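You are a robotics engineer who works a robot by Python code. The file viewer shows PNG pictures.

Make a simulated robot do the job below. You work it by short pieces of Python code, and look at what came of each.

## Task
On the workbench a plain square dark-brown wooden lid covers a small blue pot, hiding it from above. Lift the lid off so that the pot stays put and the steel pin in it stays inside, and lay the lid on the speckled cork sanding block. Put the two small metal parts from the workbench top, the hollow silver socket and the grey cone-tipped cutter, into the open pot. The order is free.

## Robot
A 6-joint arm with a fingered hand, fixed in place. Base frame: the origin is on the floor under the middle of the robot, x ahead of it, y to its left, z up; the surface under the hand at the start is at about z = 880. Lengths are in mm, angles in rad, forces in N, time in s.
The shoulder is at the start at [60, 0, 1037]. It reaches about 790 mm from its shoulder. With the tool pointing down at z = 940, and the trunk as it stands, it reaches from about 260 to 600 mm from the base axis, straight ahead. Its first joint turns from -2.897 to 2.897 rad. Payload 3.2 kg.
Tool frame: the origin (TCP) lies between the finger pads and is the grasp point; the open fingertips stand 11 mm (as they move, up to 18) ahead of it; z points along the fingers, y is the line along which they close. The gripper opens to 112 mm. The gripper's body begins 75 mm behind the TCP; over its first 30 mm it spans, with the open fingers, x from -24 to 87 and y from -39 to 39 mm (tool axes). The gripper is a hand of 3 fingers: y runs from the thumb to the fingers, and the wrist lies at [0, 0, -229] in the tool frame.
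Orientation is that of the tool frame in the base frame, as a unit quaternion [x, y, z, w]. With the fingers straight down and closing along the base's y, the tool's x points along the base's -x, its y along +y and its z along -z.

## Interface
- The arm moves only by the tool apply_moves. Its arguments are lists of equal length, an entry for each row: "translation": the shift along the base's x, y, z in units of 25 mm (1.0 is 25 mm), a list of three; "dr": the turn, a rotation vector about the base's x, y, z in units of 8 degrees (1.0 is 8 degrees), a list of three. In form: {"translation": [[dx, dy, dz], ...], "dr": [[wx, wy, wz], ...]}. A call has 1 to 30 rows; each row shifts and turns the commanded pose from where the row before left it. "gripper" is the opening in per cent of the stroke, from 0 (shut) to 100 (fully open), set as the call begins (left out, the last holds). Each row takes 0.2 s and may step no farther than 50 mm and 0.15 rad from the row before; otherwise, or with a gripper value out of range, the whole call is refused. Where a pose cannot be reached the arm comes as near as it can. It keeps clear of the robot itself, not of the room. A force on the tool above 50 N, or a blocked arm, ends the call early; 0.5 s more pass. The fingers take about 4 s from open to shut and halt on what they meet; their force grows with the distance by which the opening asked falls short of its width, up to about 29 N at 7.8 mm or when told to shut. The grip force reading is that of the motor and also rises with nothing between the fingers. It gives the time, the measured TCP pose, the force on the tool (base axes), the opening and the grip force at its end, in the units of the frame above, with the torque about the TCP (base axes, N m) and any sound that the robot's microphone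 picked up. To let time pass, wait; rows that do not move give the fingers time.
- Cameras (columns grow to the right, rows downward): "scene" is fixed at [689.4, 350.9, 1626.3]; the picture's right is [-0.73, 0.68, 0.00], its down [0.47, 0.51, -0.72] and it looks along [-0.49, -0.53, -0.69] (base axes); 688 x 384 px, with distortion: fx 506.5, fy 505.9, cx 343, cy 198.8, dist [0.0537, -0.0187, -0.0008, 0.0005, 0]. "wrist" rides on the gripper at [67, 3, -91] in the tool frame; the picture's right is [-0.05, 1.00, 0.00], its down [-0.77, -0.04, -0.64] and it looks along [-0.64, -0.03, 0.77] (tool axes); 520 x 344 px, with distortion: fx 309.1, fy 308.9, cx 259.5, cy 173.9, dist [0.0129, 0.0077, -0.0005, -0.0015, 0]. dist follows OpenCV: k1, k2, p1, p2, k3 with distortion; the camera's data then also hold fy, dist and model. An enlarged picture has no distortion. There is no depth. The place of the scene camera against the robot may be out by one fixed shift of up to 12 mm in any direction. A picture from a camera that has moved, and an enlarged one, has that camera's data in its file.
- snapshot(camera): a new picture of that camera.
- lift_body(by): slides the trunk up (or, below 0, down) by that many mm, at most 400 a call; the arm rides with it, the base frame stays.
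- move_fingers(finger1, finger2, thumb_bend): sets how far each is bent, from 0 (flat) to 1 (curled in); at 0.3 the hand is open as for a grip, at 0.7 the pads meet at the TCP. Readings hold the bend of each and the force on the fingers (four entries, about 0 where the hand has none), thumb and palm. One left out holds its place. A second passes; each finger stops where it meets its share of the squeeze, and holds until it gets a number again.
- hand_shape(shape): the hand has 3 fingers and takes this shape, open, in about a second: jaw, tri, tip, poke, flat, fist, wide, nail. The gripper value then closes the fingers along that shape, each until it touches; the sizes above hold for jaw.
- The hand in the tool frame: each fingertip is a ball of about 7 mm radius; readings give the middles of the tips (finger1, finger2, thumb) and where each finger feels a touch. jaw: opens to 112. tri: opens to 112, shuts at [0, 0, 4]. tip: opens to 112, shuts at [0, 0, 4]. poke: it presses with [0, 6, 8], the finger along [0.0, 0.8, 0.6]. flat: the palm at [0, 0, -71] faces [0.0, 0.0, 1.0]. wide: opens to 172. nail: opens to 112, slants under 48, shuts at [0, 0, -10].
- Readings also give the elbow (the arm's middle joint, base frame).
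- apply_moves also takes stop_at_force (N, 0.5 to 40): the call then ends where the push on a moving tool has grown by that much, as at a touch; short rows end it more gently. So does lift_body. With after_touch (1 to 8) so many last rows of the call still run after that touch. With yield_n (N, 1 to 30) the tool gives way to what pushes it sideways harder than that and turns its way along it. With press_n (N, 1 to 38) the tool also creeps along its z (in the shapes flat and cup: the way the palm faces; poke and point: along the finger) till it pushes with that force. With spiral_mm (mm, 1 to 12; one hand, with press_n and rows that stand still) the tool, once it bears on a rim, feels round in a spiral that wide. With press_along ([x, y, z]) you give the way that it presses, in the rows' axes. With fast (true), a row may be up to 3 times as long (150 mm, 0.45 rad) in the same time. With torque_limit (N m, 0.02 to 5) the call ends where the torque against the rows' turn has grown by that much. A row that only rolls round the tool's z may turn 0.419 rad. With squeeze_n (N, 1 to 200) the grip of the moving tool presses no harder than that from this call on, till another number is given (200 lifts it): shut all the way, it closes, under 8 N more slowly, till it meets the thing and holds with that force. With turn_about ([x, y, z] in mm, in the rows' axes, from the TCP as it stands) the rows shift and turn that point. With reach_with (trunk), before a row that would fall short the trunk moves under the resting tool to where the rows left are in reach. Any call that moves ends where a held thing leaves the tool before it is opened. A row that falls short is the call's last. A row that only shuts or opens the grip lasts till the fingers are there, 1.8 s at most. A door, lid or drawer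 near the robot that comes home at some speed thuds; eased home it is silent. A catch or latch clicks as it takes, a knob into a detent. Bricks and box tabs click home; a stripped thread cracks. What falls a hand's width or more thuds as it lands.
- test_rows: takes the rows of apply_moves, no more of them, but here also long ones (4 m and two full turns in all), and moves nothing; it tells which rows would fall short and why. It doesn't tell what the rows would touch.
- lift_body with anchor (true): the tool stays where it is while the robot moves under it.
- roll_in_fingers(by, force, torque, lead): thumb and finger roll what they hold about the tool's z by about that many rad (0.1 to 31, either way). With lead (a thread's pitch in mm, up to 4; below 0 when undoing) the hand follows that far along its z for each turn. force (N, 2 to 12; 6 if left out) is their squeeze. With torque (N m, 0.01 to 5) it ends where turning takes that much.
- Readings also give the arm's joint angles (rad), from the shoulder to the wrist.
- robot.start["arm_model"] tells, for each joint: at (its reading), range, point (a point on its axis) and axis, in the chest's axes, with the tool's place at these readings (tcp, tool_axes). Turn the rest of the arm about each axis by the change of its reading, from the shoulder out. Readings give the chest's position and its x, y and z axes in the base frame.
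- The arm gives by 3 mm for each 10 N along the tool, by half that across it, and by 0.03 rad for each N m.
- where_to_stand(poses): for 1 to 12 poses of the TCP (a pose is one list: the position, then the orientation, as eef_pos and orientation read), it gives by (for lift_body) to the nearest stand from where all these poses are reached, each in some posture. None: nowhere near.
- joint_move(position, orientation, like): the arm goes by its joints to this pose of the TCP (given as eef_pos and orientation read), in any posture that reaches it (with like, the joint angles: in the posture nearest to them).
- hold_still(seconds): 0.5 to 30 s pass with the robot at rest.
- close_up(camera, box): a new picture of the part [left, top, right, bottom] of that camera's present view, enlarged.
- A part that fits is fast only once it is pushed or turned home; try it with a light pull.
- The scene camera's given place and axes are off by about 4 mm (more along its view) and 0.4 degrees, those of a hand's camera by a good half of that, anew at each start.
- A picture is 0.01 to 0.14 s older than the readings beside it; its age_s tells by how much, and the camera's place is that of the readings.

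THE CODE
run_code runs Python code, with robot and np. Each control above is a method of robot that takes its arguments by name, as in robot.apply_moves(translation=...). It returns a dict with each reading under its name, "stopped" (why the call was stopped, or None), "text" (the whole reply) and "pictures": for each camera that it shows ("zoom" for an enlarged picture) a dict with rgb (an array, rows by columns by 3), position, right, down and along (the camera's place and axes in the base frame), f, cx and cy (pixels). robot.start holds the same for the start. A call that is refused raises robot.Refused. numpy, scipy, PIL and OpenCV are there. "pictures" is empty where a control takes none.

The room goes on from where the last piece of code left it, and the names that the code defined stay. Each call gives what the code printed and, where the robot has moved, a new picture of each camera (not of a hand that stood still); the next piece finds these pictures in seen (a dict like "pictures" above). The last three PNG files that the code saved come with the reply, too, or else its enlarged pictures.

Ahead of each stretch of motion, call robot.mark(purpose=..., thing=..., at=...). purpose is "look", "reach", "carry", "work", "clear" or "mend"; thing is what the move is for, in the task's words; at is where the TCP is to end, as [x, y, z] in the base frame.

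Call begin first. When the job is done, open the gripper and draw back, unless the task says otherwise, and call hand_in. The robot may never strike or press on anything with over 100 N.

Request:
begin()

```text
The code runs in /workdir/runs/start0.
clock: 0.0
eef_pos: [328.3, -93.1, 1204.7]
orientation: [0.001, 1.0, 0.001, 0.001]
contact_force: [-0.2, 0.3, -0.1]
moment: [0.03, 0.0, -0.01]
gripper_width: 112.2
grasp_force: 0.0
shape: jaw
bend: [0.3, 0.3, 0.3]
finger forces: [0.1, 0.1, 0.0, 0.1, 0.0, 0.0]
fingertips: [[9.9, 62.5, 4.5], [-9.3, 62.3, 4.8], [0.6, -62.2, 3.8]]
joint angles: [0.335, 0.024, 0.0, 1.276, -0.859, 2.328, -2.763]
elbow: [99.9, -14.9, 1332.1]
trunk travel left (down, up): [-520.0, 70.0]
chest position: [-0.3, 0.8, 1037.6]
chest axes: [[1.0, -0.0002, 0.0], [0.0002, 1.0, -0.0001], [0.0, 0.0001, 1.0]]
at 0 s; pictures: scene, wrist
```

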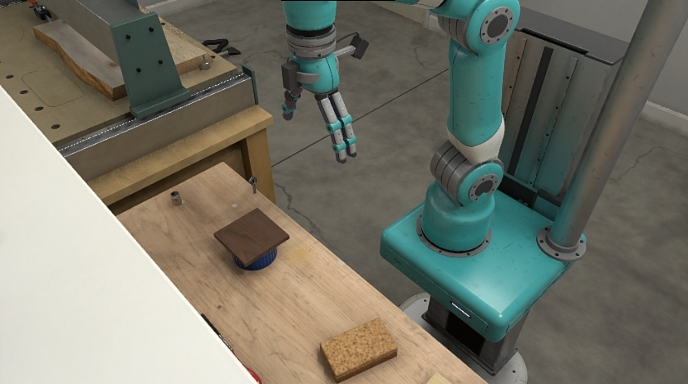

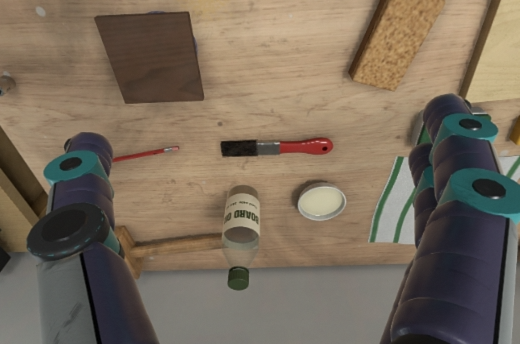

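```python
from PIL import Image
import cv2
s=robot.start
print(s.keys())
for k,v in s['pictures'].items():
    print(k,{a:b for a,b in v.items() if a!='rgb'})
print(s['arm_model'])
z1=robot.close_up(camera='scene',box=[150,160,310,280])
print(z1['text'])
print({a:b for a,b in z1['pictures']['zoom'].items() if a!='rgb'}, z1['pictures']['zoom']['rgb'].shape)
z2=robot.close_up(camera='scene',box=[290,290,450,384])
z3=robot.close_up(camera='wrist',box=[0,0,260,172])
```

```text
dict_keys(['stopped', 'text', 'clock', 'eef_pos', 'orientation', 'contact_force', 'moment', 'gripper_width', 'grasp_force', 'shape', 'bend', 'finger forces', 'fingertips', 'joint angles', 'elbow', 'trunk travel left (down, up)', 'chest position', 'chest axes', 'pictures', 'arm_model'])
scene {'position': array([ 689.4,  350.9, 1626.3]), 'right': array([-0.734 ,  0.6791,  0.    ]), 'down': array([ 0.4696,  0.5076, -0.7224]), 'along': array([-0.4906, -0.5302, -0.6915]), 'f': 506.5, 'cx': 343.0, 'cy': 198.8, 'fy': 505.9, 'dist': array([ 0.0537, -0.0187, -0.0008,  0.0005,  0.    ]), 'model': 'radial', 'age_s': 0.052}
wrist {'position': array([ 261.7,  -90.4, 1297.4]), 'right': array([ 4.800e-02,  9.988e-01, -4.000e-04]), 'down': array([ 0.7696, -0.0368,  0.6375]), 'along': array([ 0.6367, -0.0308, -0.7704]), 'f': 309.1, 'cx': 259.5, 'cy': 173.9, 'fy': 308.9, 'dist': array([ 0.0129,  0.0077, -0.0005, -0.0015,  0.    ]), 'model': 'radial', 'age_s': 0.033}
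{'at': [0.33423, 0.02443, 0.0, 1.27671, -0.85835, 2.32862, -2.76321], 'range': [[-2.86234, 2.86234], [-1.46608, 2.05949], [0.0, 0.0], [0.03491, 2.56563], [-2.86234, 2.86234], [-2.86234, 2.86234], [-3.00197, 3.00197]], 'point': [[60.0, 0.0, -152.2], [60.0, -0.1, 0.1], [62.1, -0.8, 88.8], [98.9, -13.6, 294.9], [166.5, -37.0, 349.9], [328.2, -93.2, 397.2], [328.3, -93.1, 327.2]], 'axis': [[0.0, 0.0001, -1.0], [0.3281, 0.9446, 0.0], [0.0, 0.0, 0.0], [0.3281, 0.9446, 0.0], [0.9105, -0.3162, 0.2664], [0.8061, 0.3193, -0.4983], [0.0018, 0.0012, -1.0]], 'slides': [False, False, False, False, False, False, False], 'tcp': [328.6, -92.9, 168.5], 'tool_axes': [[-1.0, 0.0015, -0.0018], [0.0015, 1.0, 0.0012], [0.0018, 0.0012, -1.0]]}
3.19 times; it has an f, cx and cy of its own
{'position': array([ 689.4,  350.9, 1626.3]), 'right': array([-0.734 ,  0.6791,  0.    ]), 'down': array([ 0.4696,  0.5076, -0.7224]), 'along': array([-0.4906, -0.5302, -0.6915]), 'f': 1613.7, 'cx': 701.8, 'cy': 123.5, 'age_s': 0.052} (382, 688, 3)
at 0 s; pictures: 002_zoom.png, 003_zoom.png, 004_zoom.png
```

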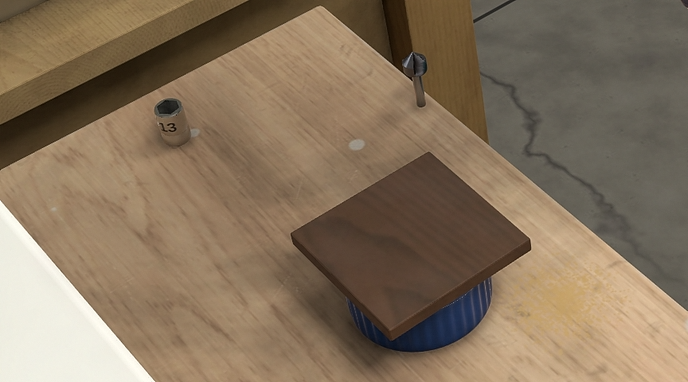

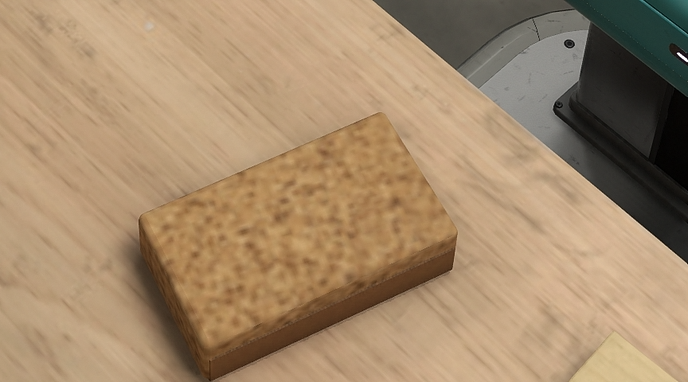

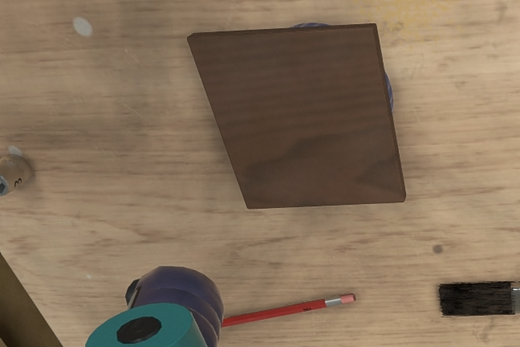

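```python
def zoom(cam,box,name=None,scale=1):
    r=robot.close_up(camera=cam,box=box)
    p=r['pictures']['zoom']
    if name:
        im=Image.fromarray(p['rgb'])
        if scale!=1: im=im.resize((int(im.width*scale),int(im.height*scale)),Image.BICUBIC)
        im.save(name)
    return p
def ray(p,uv):
    u,v=uv
    f=p['f'];fy=p.get('fy',f)
    if 'dist' in p and p.get('dist') is not None:
        K=np.array([[f,0,p['cx']],[0,fy,p['cy']],[0,0,1.]])
        x,y=cv2.undistortPoints(np.array([[[u,v]]],float),K,np.array(p['dist'],float))[0,0]
    else:
        x=(u-p['cx'])/f;y=(v-p['cy'])/fy
    d=np.array(p['along'])+x*np.array(p['right'])+y*np.array(p['down'])
    return np.array(p['position'],float),d/np.linalg.norm(d)
def onz(p,uv,z):
    o,d=ray(p,uv); return o+d*(z-o[2])/d[2]
def tri(*obs):
    A=np.zeros((3,3));b=np.zeros(3);R=[]
    for p,uv in obs:
        o,d=ray(p,uv);M=np.eye(3)-np.outer(d,d);A+=M;b+=M@o;R.append((o,M))
    X=np.linalg.solve(A,b)
    return X,[round(float(np.linalg.norm(M@(X-o))),1) for o,M in R]
def proj(p,X):
    v=np.array(X,float)-p['position']
    x=v@p['right']/(v@p['along']);y=v@p['down']/(v@p['along'])
    if 'dist' in p and p.get('dist') is not None:
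        k1,k2,p1,p2,k3=p['dist'];r2=x*x+y*y;k=1+k1*r2+k2*r2*r2
        x,y=x*k+2*p1*x*y+p2*(r2+2*x*x),y*k+p1*(r2+2*y*y)+2*p2*x*y
    return np.array([p['cx']+p['f']*x,p['cy']+p.get('fy',p['f'])*y])
np.set_printoptions(precision=1,suppress=True)
Zl=zoom('scene',[200,200,310,275],'a.png',2)
Zs=zoom('scene',[160,165,275,215],'b.png',2)
Wc=zoom('wrist',[320,0,480,106],'c.png',2)
Z1=z1['pictures']['zoom'];Z2=z2['pictures']['zoom'];W1=z3['pictures']['zoom']
```

```text
at 0 s; pictures: a.png, b.png, c.png
```

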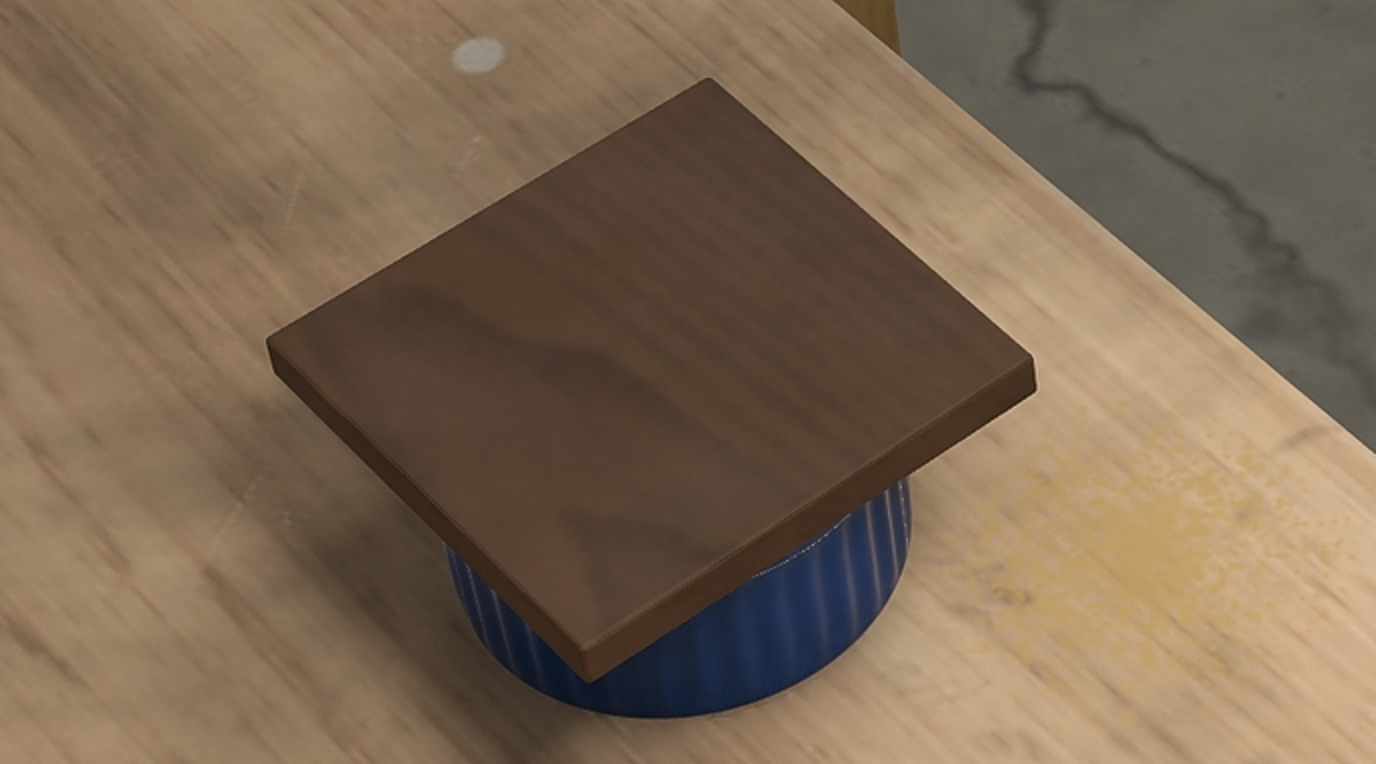

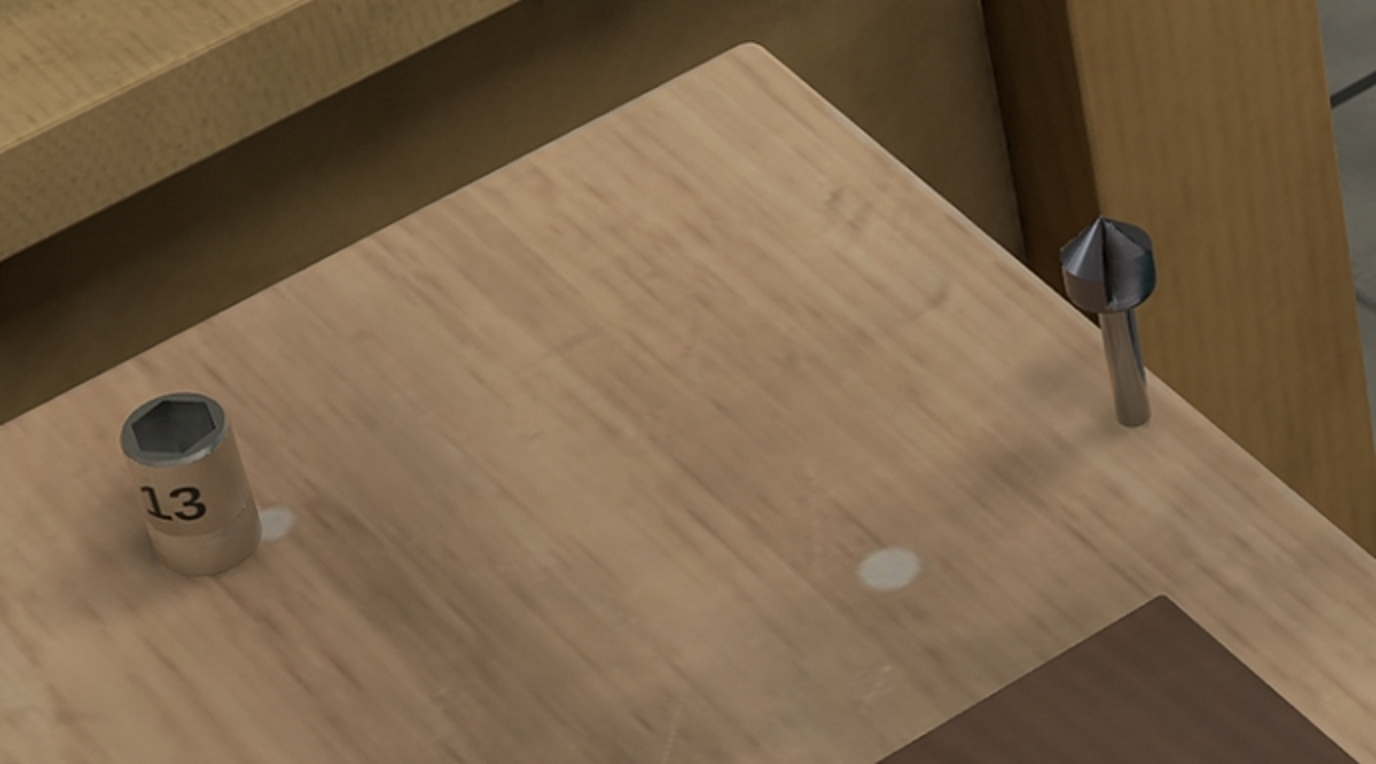

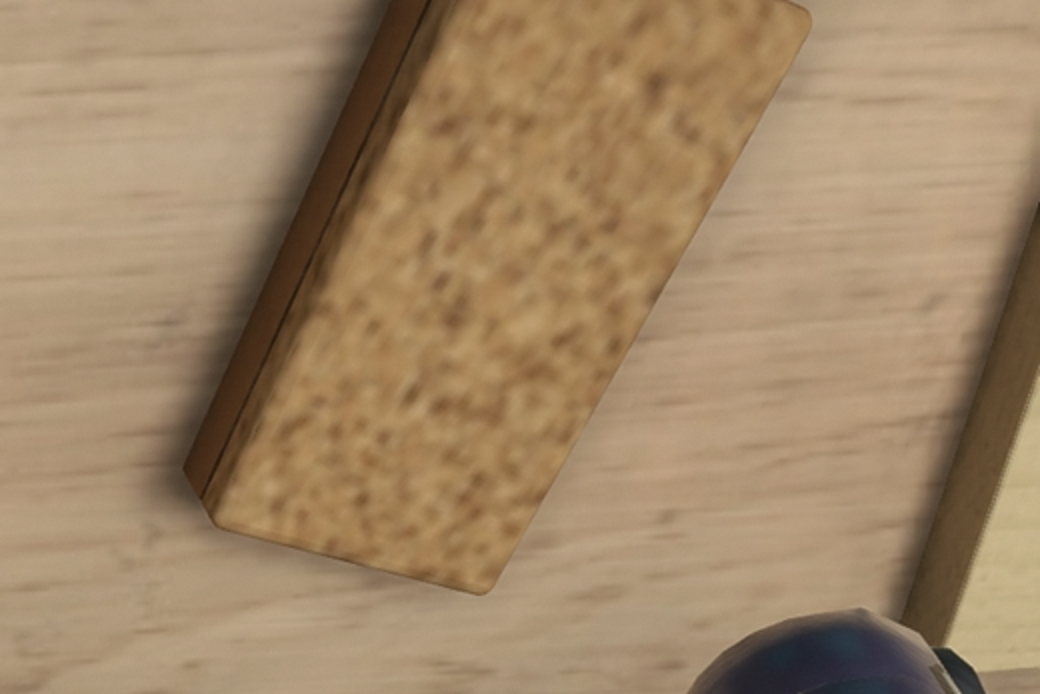

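```python
Wl=zoom('wrist',[70,0,230,106],'a.png',2)
Ws=zoom('wrist',[0,0,160,106],'b.png',2)
Image.fromarray(Z2['rgb']).resize((1376,764),Image.BICUBIC).save('c.png')
h=lambda u,v:((u+.5)/2-.5,(v+.5)/2-.5)
print('lid')
for a,b in [((709,77),(188,37)),((1032,356),(374,25)),((584,648),(403,202)),((266,341),(247,209))]:
    print(tri((Zl,h(*a)),(W1,b)))
print('dot',tri((Zs,h(889,568)),(W1,(82.5,27))))
print('block')
for a,b in [((139,216),(222,525)),((209,354),(488,595)),((458,232),(812,12))]:
    print(tri((Z2,a),(Wc,h(*b))))
```

```text
lid
(array([ 337.7, -271. ,  935.9]), [1.8, 1.8])
(array([ 337.1, -171.4,  937.6]), [2.7, 2.7])
(array([ 435.9, -171.2,  938.7]), [1.1, 1.1])
(array([ 436.7, -270.6,  936.5]), [0.7, 0.7])
dot (array([ 340.4, -360.1,  879.7]), [1.2, 1.2])
block
(array([430.6,  21.3, 914.1]), [2.4, 2.4])
(array([448.4,  78.9, 911.4]), [1.3, 1.3])
(array([345.1, 108. , 913.1]), [2.3, 2.3])
at 0 s; pictures: a.png, b.png, c.png
```

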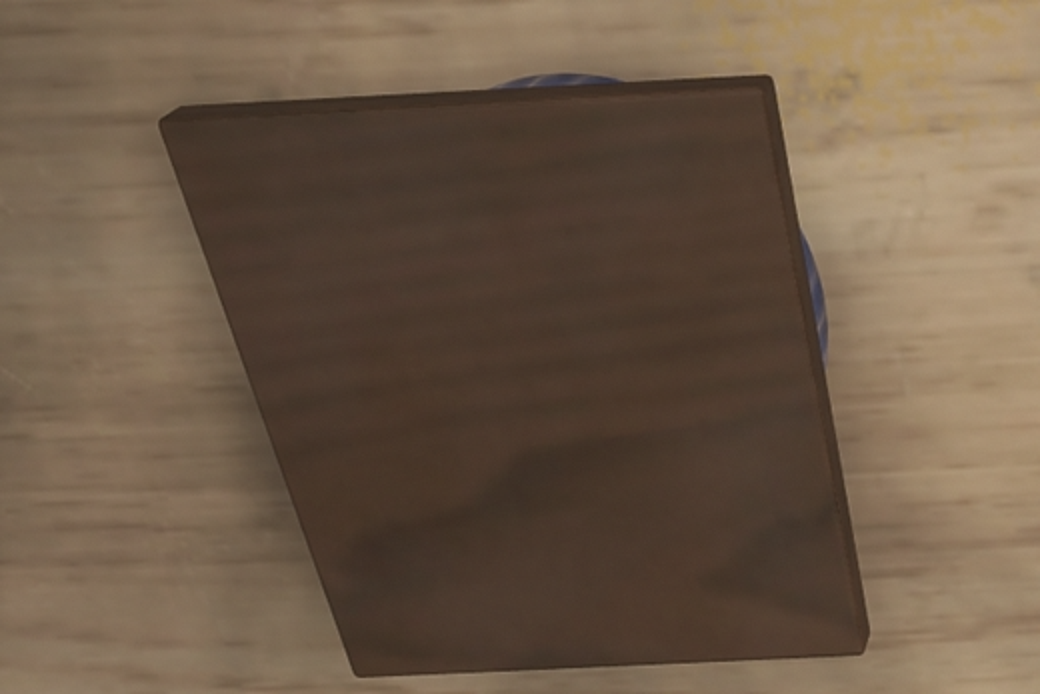

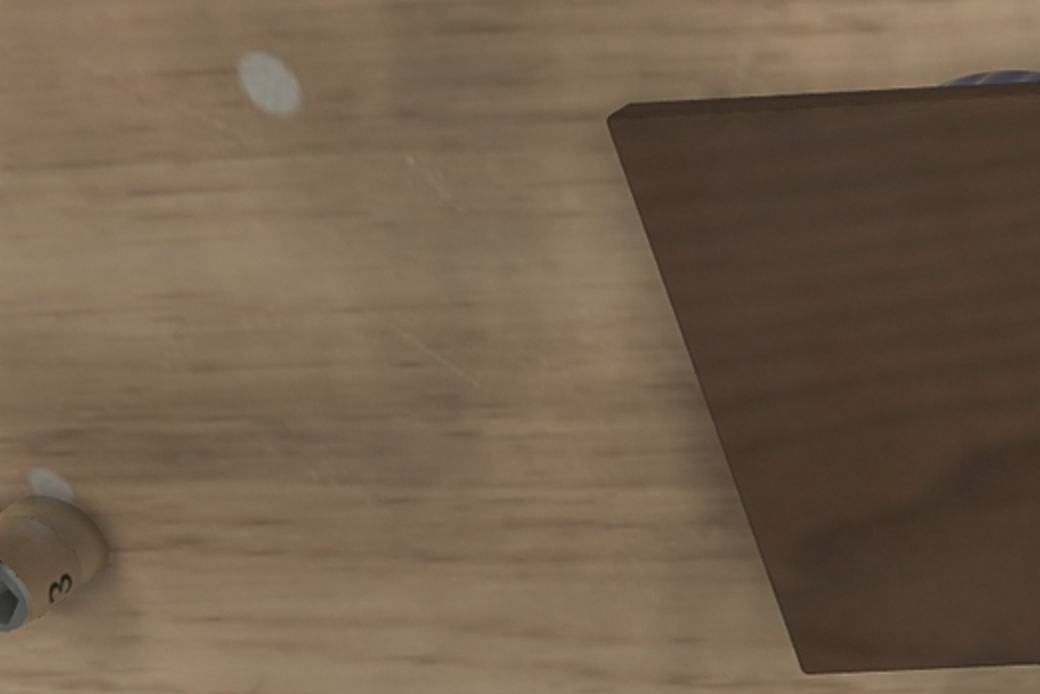

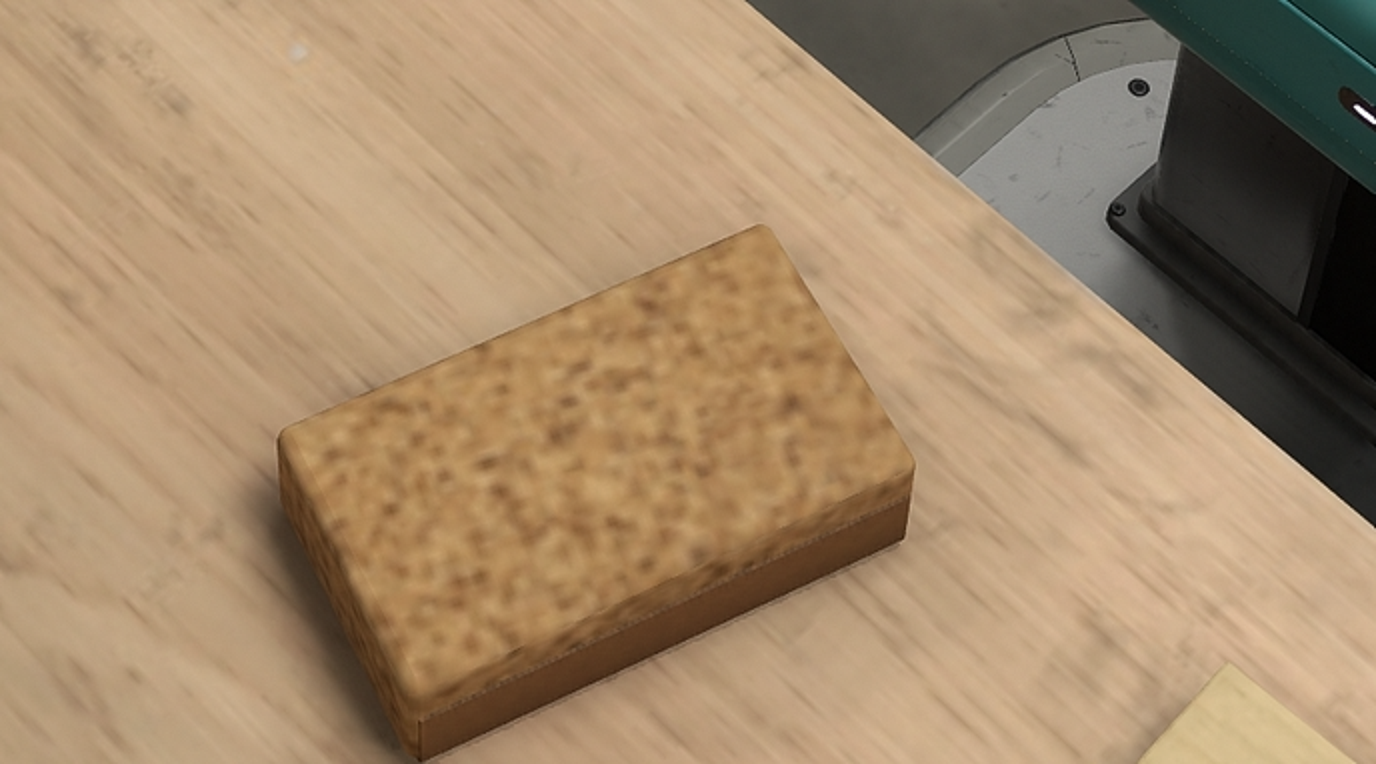

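```python
from scipy.spatial.transform import Rotation as Ro
def height(p,uv,xy):
    o,d=ray(p,uv); t=((np.array(xy)-o[:2])@d[:2])/(d[:2]@d[:2]); return o+d*t
L=[]
for a,b in [((709,76),(158,121)),((1033,356),(765,88)),((584,649),(864,654)),((265,341),(355,678))]:
    X=tri((Zl,h(*a)),(Wl,h(*b)));L.append(X[0]);print(X)
for top,bot in [((1033,356),(1037,391)),((584,649),(589,684)),((265,341),(272,372))]:
    T=onz(Zl,h(*top),937);print(T,height(Zl,h(*bot),T[:2]))
print('block')
B=[onz(Z2,h(*a),912) for a in [(276,432),(766,220),(918,464),(416,705)]]
for b in B:print(b)
print(np.mean(B,0)); print(height(Z2,h(905,541),B[2][:2]))
print('cutter')
c=onz(Zs,h(1134,415),880);print(c,height(Zs,h(1101,216),c[:2]),height(Zs,h(1108,255),c[:2]),height(Zs,h(1110,280),c[:2]))
print('w',np.linalg.norm(onz(Zs,h(1060,265),920)-onz(Zs,h(1155,265),920)),np.linalg.norm(onz(Zs,h(1116,410),880)-onz(Zs,h(1151,410),880)))
sck=onz(Zs,h(206,537),880);print(sck,height(Zs,h(174,427),sck[:2]),np.linalg.norm(onz(Zs,h(121,432),905)-onz(Zs,h(227,420),905)))
# pot base
pts=[(460,600),(490,655),(550,697),(660,718),(760,702),(840,657),(890,595),(911,535)]
P=np.array([onz(Zl,h(*a),880)[:2] for a in pts])
def fitc(P):
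    A=np.c_[2*P,np.ones(len(P))];q=np.linalg.lstsq(A,(P**2).sum(1),rcond=None)[0];return q[:2],np.sqrt(q[2]+q[:2]@q[:2])
print('pot',fitc(P))
Zh=zoom('scene',[260,85,400,170])
im=cv2.resize(Zh['rgb'],None,fx=2,fy=2,interpolation=cv2.INTER_CUBIC)
R=Ro.from_quat(s['orientation'])
for t in s['fingertips']:
    X=np.array(s['eef_pos'])+R.apply(t);u=proj(Zh,X)*2+.5
    r=7*Zh['f']*2/((X-Zh['position'])@Zh['along'])
    cv2.circle(im,(int(u[0]),int(u[1])),int(r),(255,0,0),1)
Image.fromarray(im).save('a.png')
Ww=zoom('wrist',[0,0,520,344])
im=cv2.resize(Ww['rgb'],None,fx=2,fy=2,interpolation=cv2.INTER_CUBIC)
for t in s['fingertips']:
    X=np.array(s['eef_pos'])+R.apply(t);u=proj(Ww,X)*2+.5
    r=7*Ww['f']*2/((X-Ww['position'])@Ww['along'])
    cv2.circle(im,(int(u[0]),int(u[1])),int(r),(255,0,0),1)
Image.fromarray(im).save('b.png')
```

```text
(array([ 337.6, -271.5,  936. ]), [1.5, 1.5])
(array([ 337.6, -171.1,  938.5]), [2.2, 2.2])
(array([ 436. , -170.7,  938.8]), [1.4, 1.4])
(array([ 436.9, -270.6,  936.6]), [0.8, 0.8])
[ 337.8 -174.4  937. ] [ 337.8 -174.4  927.6]
[ 435.8 -173.5  937. ] [ 436.1 -173.7  927.7]
[ 437.2 -271.2  937. ] [ 437.3 -271.3  928.7]
block
[431.7  18.  912. ]
[328.7  48.8 912. ]
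[346.2 106.4 912. ]
[449.4  77.4 912. ]
[389.   62.7 912. ]
[346.4 106.1 882.9]
cutter
[ 286.4 -364.3  880. ] [ 286.5 -364.3  927.2] [ 286.4 -364.3  918.2] [ 286.7 -364.5  912.4]
w 16.498042514039657 6.261191524333036
[ 424. -449.  880.] [ 423.6 -448.9  906.2] 17.81255674335713
pot (array([ 385.9, -225.7]), np.float64(42.4257695433935))
at 0 s; pictures: a.png, b.png
```

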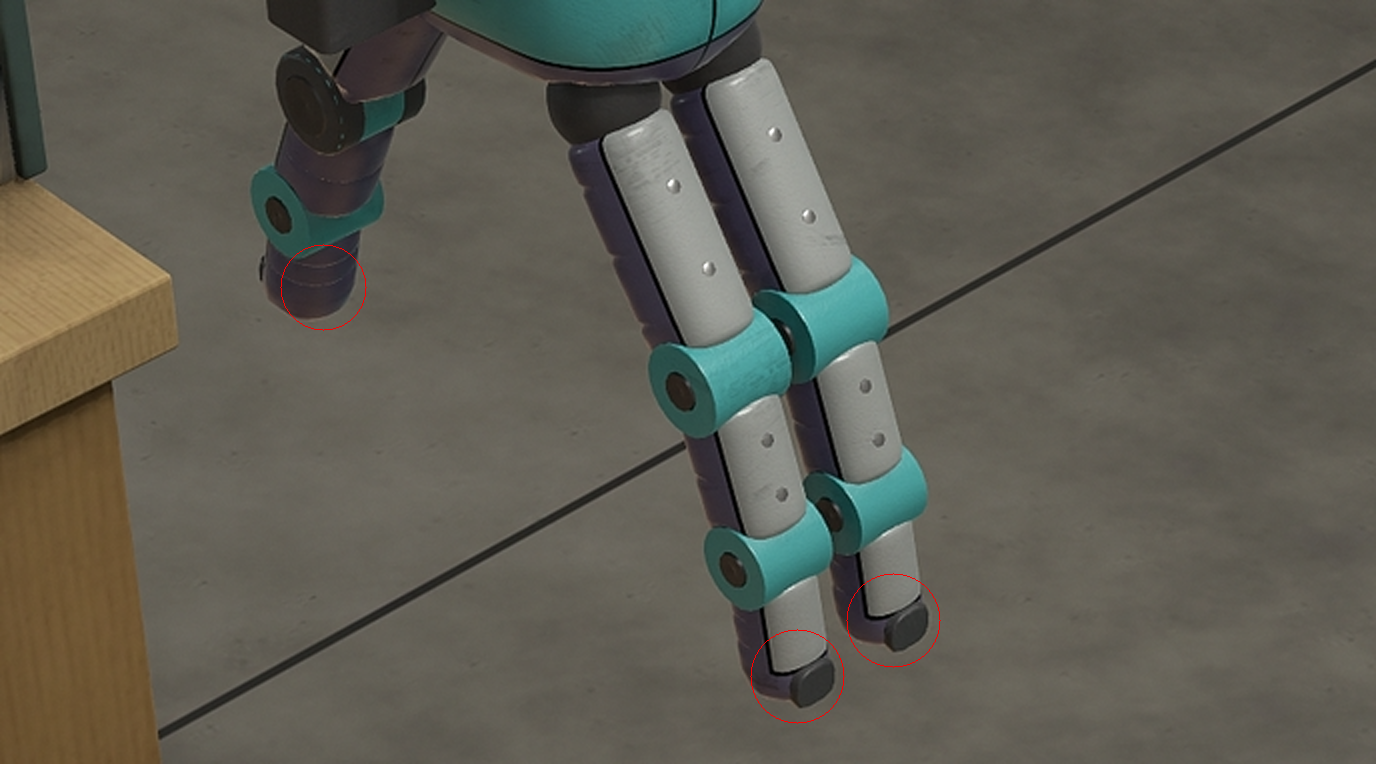

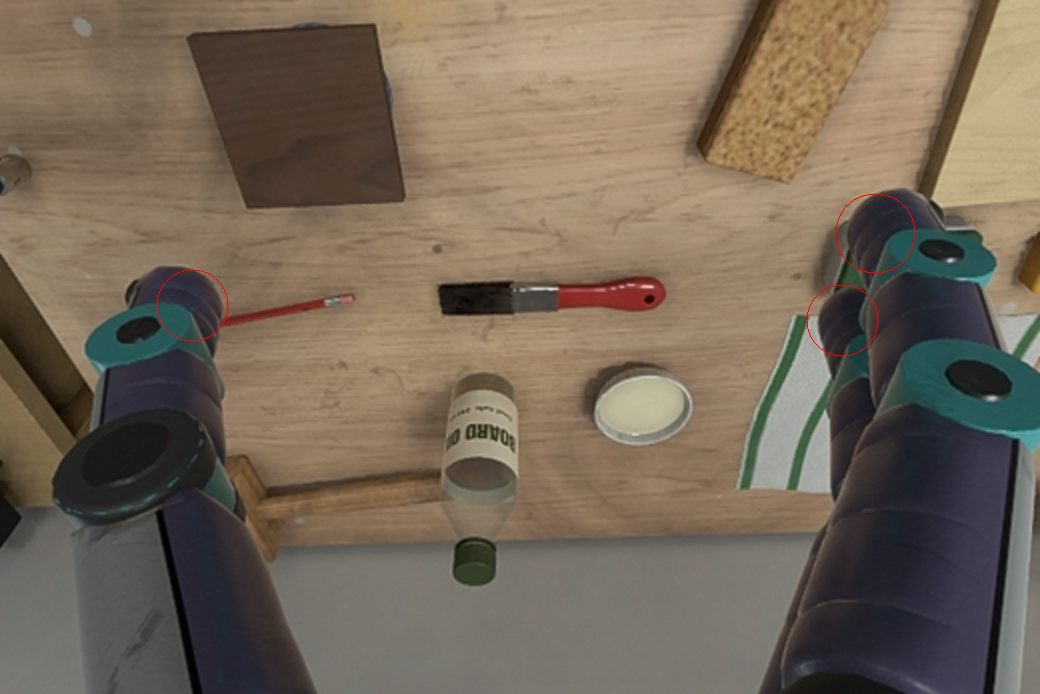

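```python
from scipy.optimize import least_squares
AM=s['arm_model']
def fk(q,chest=np.array(s['chest position']),pts=False):
    T=np.eye(4);out=[]
    for i in range(7):
        a=np.array(AM['axis'][i]);p=np.array(AM['point'][i])
        out.append(T[:3,:3]@p+T[:3,3]+chest)
        if np.linalg.norm(a)<.5: continue
        Rr=Ro.from_rotvec(a/np.linalg.norm(a)*(q[i]-AM['at'][i])).as_matrix()
        M=np.eye(4);M[:3,:3]=Rr;M[:3,3]=p-Rr@p;T=T@M
    if pts: return out
    return T[:3,:3]@np.array(AM['tcp'])+T[:3,3]+chest, T[:3,:3]@np.array(AM['tool_axes']).T
def ik(X,Rt,q0):
    def f(q):
        p,Rm=fk(q);return np.r_[p-X,300*(Ro.from_matrix(Rm)*Rt.inv()).as_rotvec(),q[2]]
    r=least_squares(f,q0);return r.x,r.cost
DOWN=Ro.from_quat([0,1,0,0])
def yaw(d): return Ro.from_euler('z',d,degrees=True)*DOWN
q=np.array(s['joint angles'])
with np.printoptions(precision=2):
  for X,yw in [([387,-221,1000],0),([387,-221,936],0),([389,63,921],0),([424,-449,1000],0),([424,-449,900],0),([286,-364,1000],0),([286,-364,918],0),([386,-224,905],0)]:
    q,c_=ik(np.array(X),yaw(yw),q);print(X,q,round(c_,2),[np.round(a).tolist() for a in fk(q,pts=True)[3:]])
print(robot.test_rows(translation=(np.diff(np.array([s['eef_pos'],[387,-221,1000],[387,-221,936],[387,-221,980],[389,63,980],[389,63,921],[389,63,990],[424,-449,990],[424,-449,900],[424,-449,980],[386,-224,980],[386,-224,905],[386,-224,980],[286,-364,980],[286,-364,918]]),axis=0)/25).tolist(),dr=[[0,0,0]]*14)['text'])
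S0=s['pictures']['scene']
for z in (880,1100,1300,1450): print(onz(S0,(0,88),z),onz(S0,(258,384),z))
print('corner',onz(Zs,h(750,42),880))
```

```text
[387, -221, 1000] [ 0.6   0.38 -0.    1.59 -0.39  1.38 -2.56] 0.0 [[177.0, -79.0, 1299.0], [252.0, -129.0, 1298.0], [387.0, -221.0, 1229.0], [387.0, -221.0, 1159.0]]
[387, -221, 936] [ 0.6   0.46 -0.    1.72 -0.3   1.12 -2.47] 0.0 [[194.0, -90.0, 1287.0], [267.0, -140.0, 1267.0], [387.0, -221.0, 1165.0], [387.0, -221.0, 1095.0]]
[389, 63, 921] [-0.19  0.32  0.    2.03 -0.25  0.93 -1.63] 0.0 [[182.0, 24.0, 1308.0], [264.0, 39.0, 1274.0], [389.0, 63.0, 1150.0], [389.0, 63.0, 1080.0]]
[424, -449, 1000] [ 0.89  1.13 -0.    0.24 -0.71  2.09 -3.17] 764.53 [[237.0, -218.0, 1133.0], [285.0, -277.0, 1183.0], [394.0, -412.0, 1218.0], [398.0, -416.0, 1148.0]]
[424, -449, 900] [ 0.89  1.3  -0.    0.24 -0.61  1.9  -3.07] 196.8 [[245.0, -228.0, 1085.0], [297.0, -292.0, 1121.0], [408.0, -430.0, 1126.0], [410.0, -432.0, 1056.0]]
[286, -364, 1000] [ 1.02  0.5   0.    1.4  -0.43  1.47 -3.01] 0.0 [[150.0, -145.0, 1281.0], [197.0, -221.0, 1286.0], [286.0, -364.0, 1229.0], [286.0, -364.0, 1159.0]]
[286, -364, 918] [ 1.02  0.59  0.    1.57 -0.31  1.15 -2.9 ] 0.0 [[162.0, -164.0, 1264.0], [208.0, -239.0, 1246.0], [286.0, -364.0, 1147.0], [286.0, -364.0, 1077.0]]
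[386, -224, 905] [ 0.6   0.52 -0.    1.76 -0.27  1.01 -2.44] 0.0 [[204.0, -99.0, 1278.0], [275.0, -148.0, 1249.0], [386.0, -224.0, 1134.0], [386.0, -224.0, 1064.0]]
would fall short: row 7, 8, 9, 10 (row 7: joint 6 at its end (1 is at the shoulder); short by 69.0 mm and 0.0 rad; another posture of the arm reaches the last pose; with reach_with the robot looks for a place from which the rows are in reach)
fingertips at the last pose, as now bent (base frame): [[276.0, -302.0, 914.0], [296.0, -302.0, 914.0], [286.0, -427.0, 915.0]]
[  544.4 -1163.3   880. ] [534.9  -8.  880. ]
[ 587.2 -716.9 1100. ] [ 580.4   97.8 1100. ]
[ 626.  -311.2 1300. ] [ 621.8  194.  1300. ]
[ 655.2   -6.8 1450. ] [ 652.9  266.1 1450. ]
corner [ 279.  -499.7  880. ]
at 0 s; pictures: scene, wrist
```

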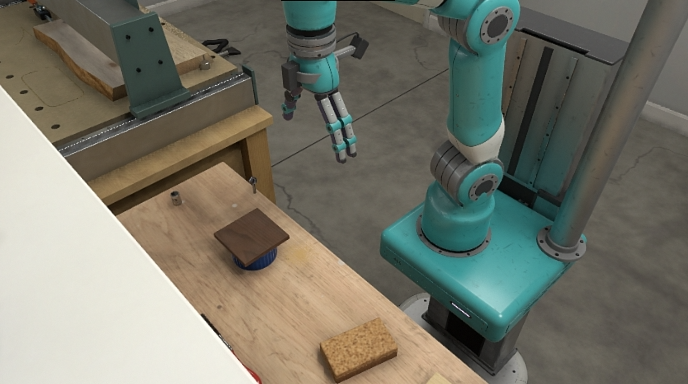

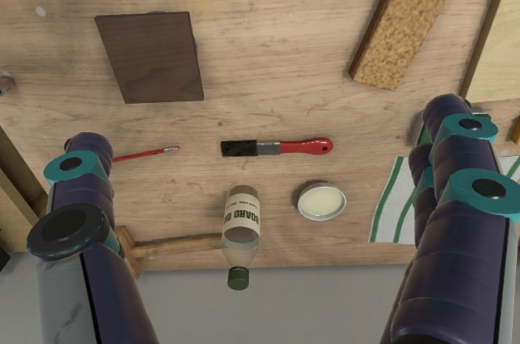

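```python
from scipy.spatial.transform import Slerp
cmdP=np.array(s['eef_pos'],float);cmdR=Ro.from_quat(s['orientation'])
last=s
def path(pts,rad):
    pts=[np.array(p,float) for p in pts];out=[pts[0]]
    for i in range(1,len(pts)-1):
        a,b,c=pts[i-1],pts[i],pts[i+1]
        la,lc=np.linalg.norm(a-b),np.linalg.norm(c-b)
        ra=min(rad,la*(.5 if i>1 else .7));rc=min(rad,lc*(.5 if i<len(pts)-2 else .7))
        p0=b+(a-b)/la*ra;p2=b+(c-b)/lc*rc
        for t in np.linspace(0,1,20): out.append((1-t)**2*p0+2*t*(1-t)*b+t*t*p2)
    out.append(pts[-1]);out=np.array(out)
    d=np.r_[0,np.cumsum(np.linalg.norm(np.diff(out,axis=0),axis=1))]
    return out,d
def plan(wps,R=None,v=35,rad=40,n=None,rspan=(0,1)):
    R=cmdR if R is None else R
    P,d=path([cmdP]+list(wps),rad)
    ang=(R*cmdR.inv()).magnitude()
    if n is None: n=int(max(2,np.ceil(d[-1]*1.5/v),np.ceil(ang*1.5/.13/(rspan[1]-rspan[0]))))
    t=np.linspace(0,1,n+1);u=3*t*t-2*t**3
    X=np.c_[[np.interp(u*d[-1],d,P[:,k]) for k in range(3)]].T
    w=np.clip((u-rspan[0])/(rspan[1]-rspan[0]),0,1)
    rv=(R*cmdR.inv()).as_rotvec()
    return X,R,(np.diff(X,axis=0)/25).tolist(),(np.outer(np.diff(w),rv)/np.radians(8)).tolist()
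def show(r):
    print(r['text'])
def go(wps,R=None,v=35,rad=40,n=None,rspan=(0,1),pad=0,**kw):
    global cmdP,cmdR,last
    X,R,T,D=plan(wps,R,v,rad,n,rspan)
    T+= [[0,0,0]]*pad;D+=[[0,0,0]]*pad
    r=robot.apply_moves(translation=T,dr=D,**kw)
    if r['stopped']: cmdP=np.array(r['eef_pos'],float);cmdR=Ro.from_quat(r['orientation'])
    else: cmdP=X[-1].copy();cmdR=R
    last=r;show(r);return r
def still(n=1,**kw):
    global last
    r=robot.apply_moves(translation=[[0,0,0]]*n,dr=[[0,0,0]]*n,**kw);last=r;show(r);return r
robot.mark(purpose='reach',thing='dark-brown wooden lid',at=[387,-221,936])
r=go([[387,-221,1040],[387,-221,975]],DOWN,rad=60)
Wa=zoom('wrist',[100,0,420,212],'a.png',2)
Za=zoom('scene',[170,160,340,280],'b.png',2)
```

```text
clock: 2.8
eef_pos: [386.9, -220.4, 974.8]
orientation: [0.001, 1.0, 0.001, 0.001]
contact_force: [-0.1, 0.4, 0.3]
moment: [-0.03, 0.01, -0.01]
gripper_width: 112.2
grasp_force: 0.1
shape: jaw
bend: [0.3, 0.3, 0.3]
finger forces: [0.0, 0.0, 0.0, 0.0, 0.0, 0.0]
fingertips: [[9.9, 62.5, 4.5], [-9.3, 62.3, 4.8], [0.6, -62.2, 3.8]]
joint angles: [0.595, 0.403, 0.0, 1.651, -0.354, 1.279, -2.522]
elbow: [181.4, -84.6, 1295.0]
joints allow a turn about the tool's z of: [5.411, -0.349]
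trunk travel left (down, up): [-520.0, 70.0]
chest position: [-0.3, 0.8, 1037.6]
chest axes: [[1.0, 0.0, 0.0], [0.0, 1.0, 0.0], [0.0, 0.0, 1.0]]
at 3 s; pictures: scene, wrist, a.png, b.png
```

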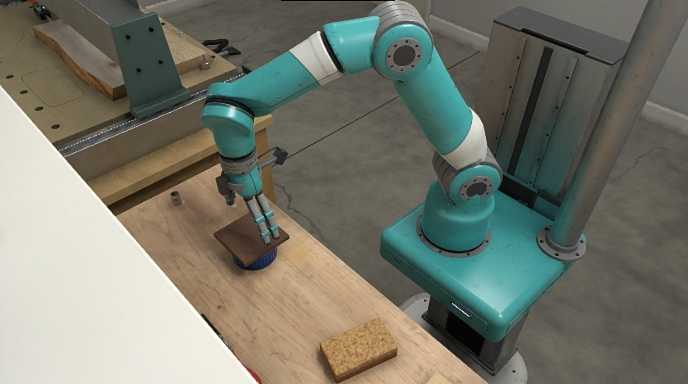

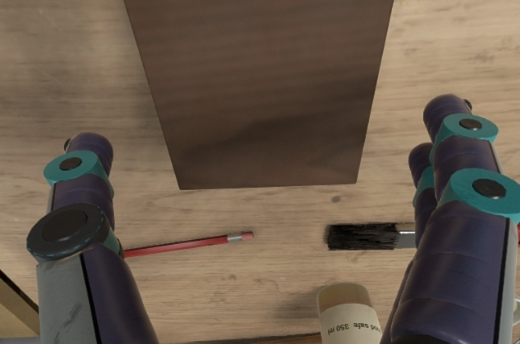

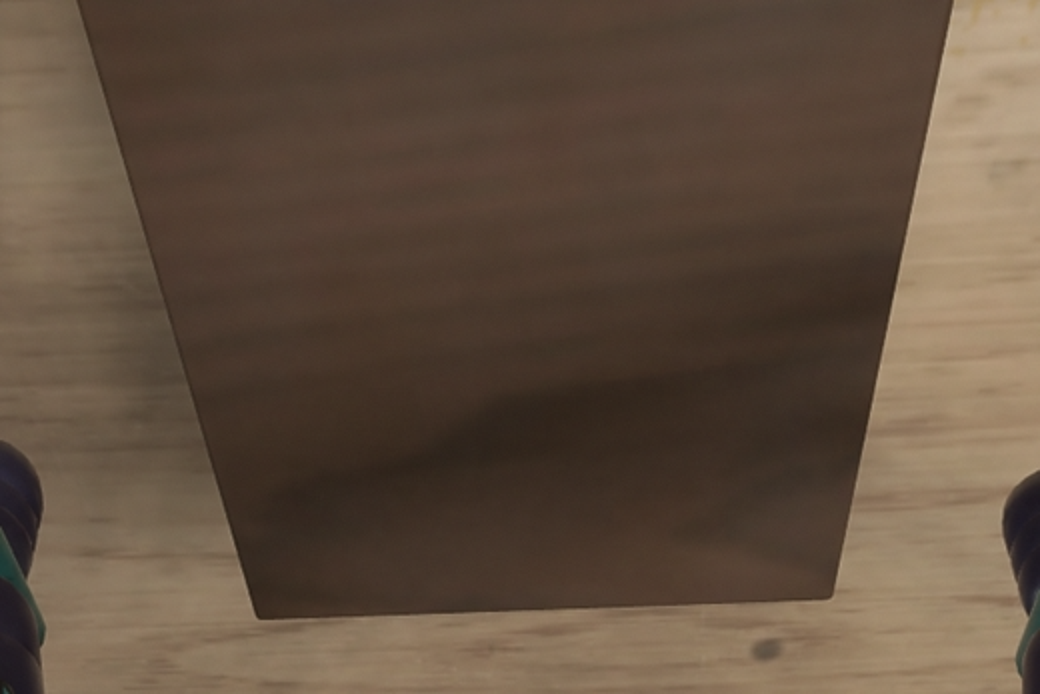

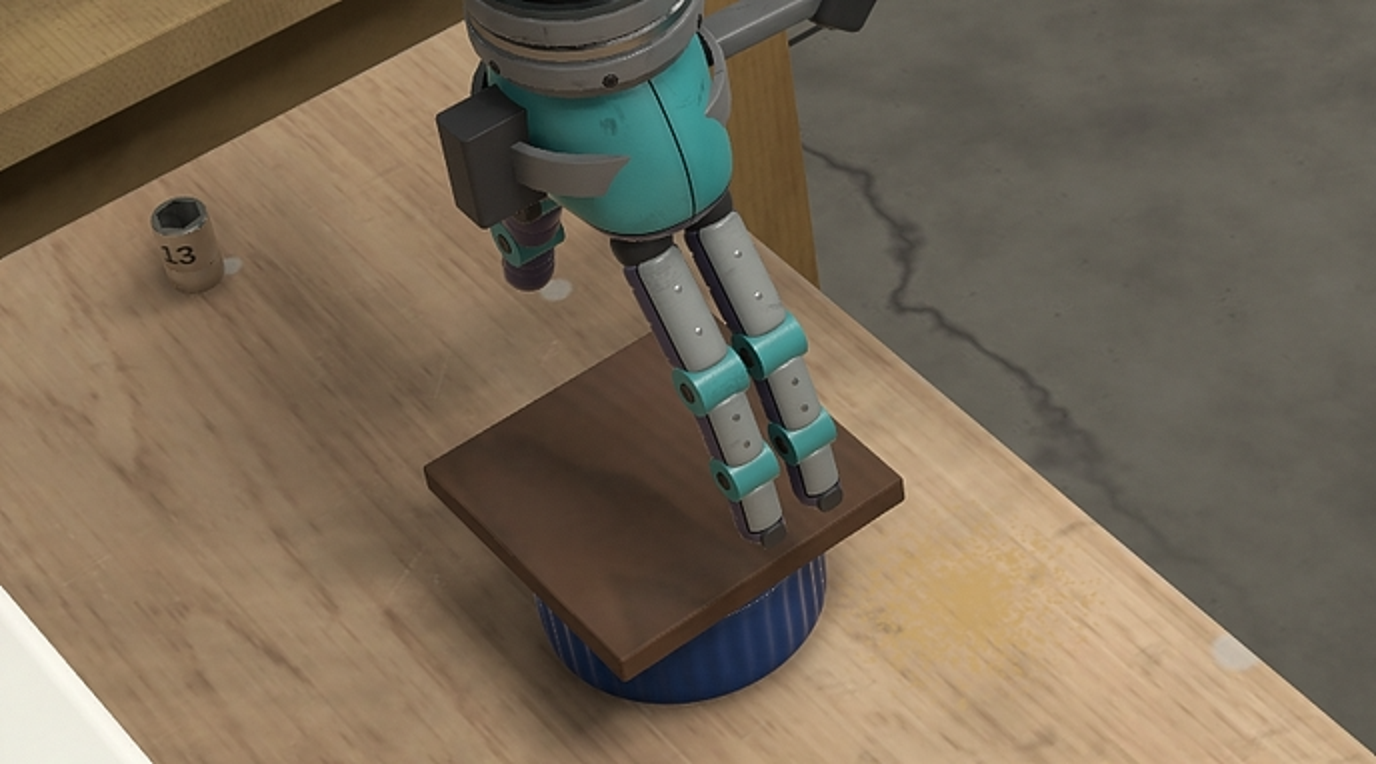

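```python
print(tri((Wa,h(257,620)),(Wl,h(355,678))),tri((Wa,h(833,599)),(Wl,h(864,654))))
print(tri((Wa,h(257,620)),(Zl,h(265,341))),tri((Wa,h(833,599)),(Zl,h(584,649))))
for z in (934,937,940):
    print(z,[onz(Wa,h(*a),z)[:2] for a in [(77,0),(257,620),(833,599),(953,0)]])
print('spot',tri((Wa,h(766,650)),(W1,(437.5,248.5))))
im=cv2.resize(Za['rgb'],None,fx=2,fy=2,interpolation=cv2.INTER_CUBIC)
def drawtips(Z,r,name,k=2):
    im=cv2.resize(Z['rgb'],None,fx=k,fy=k,interpolation=cv2.INTER_CUBIC)
    R=Ro.from_quat(r['orientation'])
    for t in r['fingertips']:
        X=np.array(r['eef_pos'])+R.apply(t);u=proj(Z,X)*k+(k-1)/2
        rr=7*Z['f']*k/((X-Z['position'])@Z['along'])
        cv2.circle(im,(int(round(u[0])),int(round(u[1]))),int(rr),(255,0,0),1)
    Image.fromarray(im).save(name)
Zt=zoom('scene',[205,190,315,255]);drawtips(Zt,r,'a.png')
```

```text
(array([ 436.4, -269.3,  936. ]), [0.7, 0.7]) (array([ 434.6, -169.2,  938.4]), [0.6, 0.6])
(array([ 436.8, -269.9,  936.4]), [1.5, 1.5]) (array([ 435.4, -170.3,  938.8]), [2.0, 2.0])
934 [array([ 339.4, -269.4]), array([ 437.7, -269.4]), array([ 437.9, -167.3]), array([ 344.5, -167.3])]
937 [array([ 338.9, -268.2]), array([ 435. , -268.2]), array([ 435.2, -168.4]), array([ 343.9, -168.4])]
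940 [array([ 338.5, -267.1]), array([ 432.3, -267. ]), array([ 432.5, -169.5]), array([ 343.3, -169.5])]
spot (array([ 501.1, -162.7,  882.8]), [0.4, 0.4])
at 3 s; pictures: a.png
```

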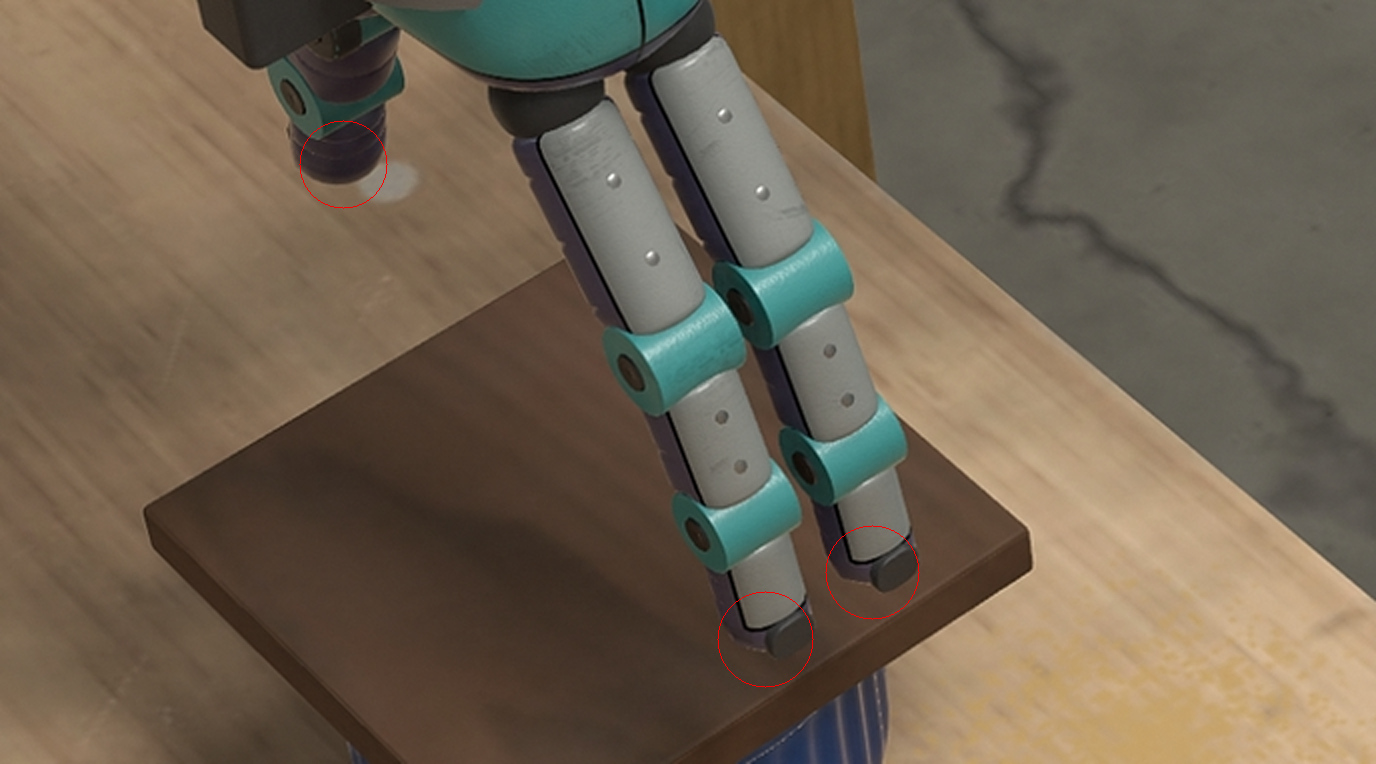

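```python
r=go([[386,-219.6,960],[386,-219.6,935]],v=15,rad=10)
if not r['stopped'] and max(r['finger forces'])<1:
    r=still(1,gripper=0,squeeze_n=10)
Zt=zoom('scene',[190,195,320,280]);drawtips(Zt,r,'a.png')
```

```text
clock: 4.2
eef_pos: [385.7, -220.2, 935.8]
orientation: [0.001, 1.0, 0.001, 0.001]
contact_force: [-0.1, -0.2, 0.3]
moment: [-0.03, 0.01, -0.03]
gripper_width: 112.2
grasp_force: 0.0
shape: jaw
bend: [0.3, 0.3, 0.3]
finger forces: [0.0, 0.1, 0.0, 0.1, 0.0, 0.1]
fingertips: [[9.9, 62.5, 4.5], [-9.3, 62.3, 4.8], [0.6, -62.2, 3.8]]
joint angles: [0.595, 0.452, 0.0, 1.738, -0.298, 1.114, -2.466]
elbow: [193.3, -89.2, 1285.7]
joints allow a turn about the tool's z of: [5.411, -0.524]
trunk travel left (down, up): [-520.0, 70.0]
chest position: [-0.3, 0.8, 1037.6]
chest axes: [[1.0, 0.0, 0.0], [0.0, 1.0, 0.0], [0.0, 0.0, 1.0]]
clock: 5.7
eef_pos: [385.8, -220.4, 936.0]
orientation: [0.001, 1.0, 0.0, 0.001]
contact_force: [0.4, -0.2, 1.3]
mean force: [0.12, 0.0, 0.04]
moment: [0.01, 0.0, -0.01]
gripper_width: 97.4
grasp_force: 10.1
shape: jaw
bend: [0.36, 0.36, 0.36]
finger forces: [4.4, 4.4, 0.0, 0.0, 9.0, 0.0]
fingertips: [[10.4, 54.5, 5.0], [-9.6, 55.6, 4.9], [-0.2, -55.2, 4.8]]
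touch: [[10.2, 50.5, 5.1], [-9.9, 50.1, 4.9], [-0.1, -50.1, 1.4]]
joint angles: [0.593, 0.452, 0.0, 1.738, -0.3, 1.114, -2.466]
elbow: [190.6, -90.3, 1286.1]
joints allow a turn about the tool's z of: [5.411, -0.524]
trunk travel left (down, up): [-520.0, 70.0]
chest position: [-0.3, 0.8, 1037.6]
chest axes: [[1.0, 0.0, 0.0], [0.0, 1.0, 0.0], [0.0, 0.0, 1.0]]
at 6 s; pictures: scene, wrist, a.png
```

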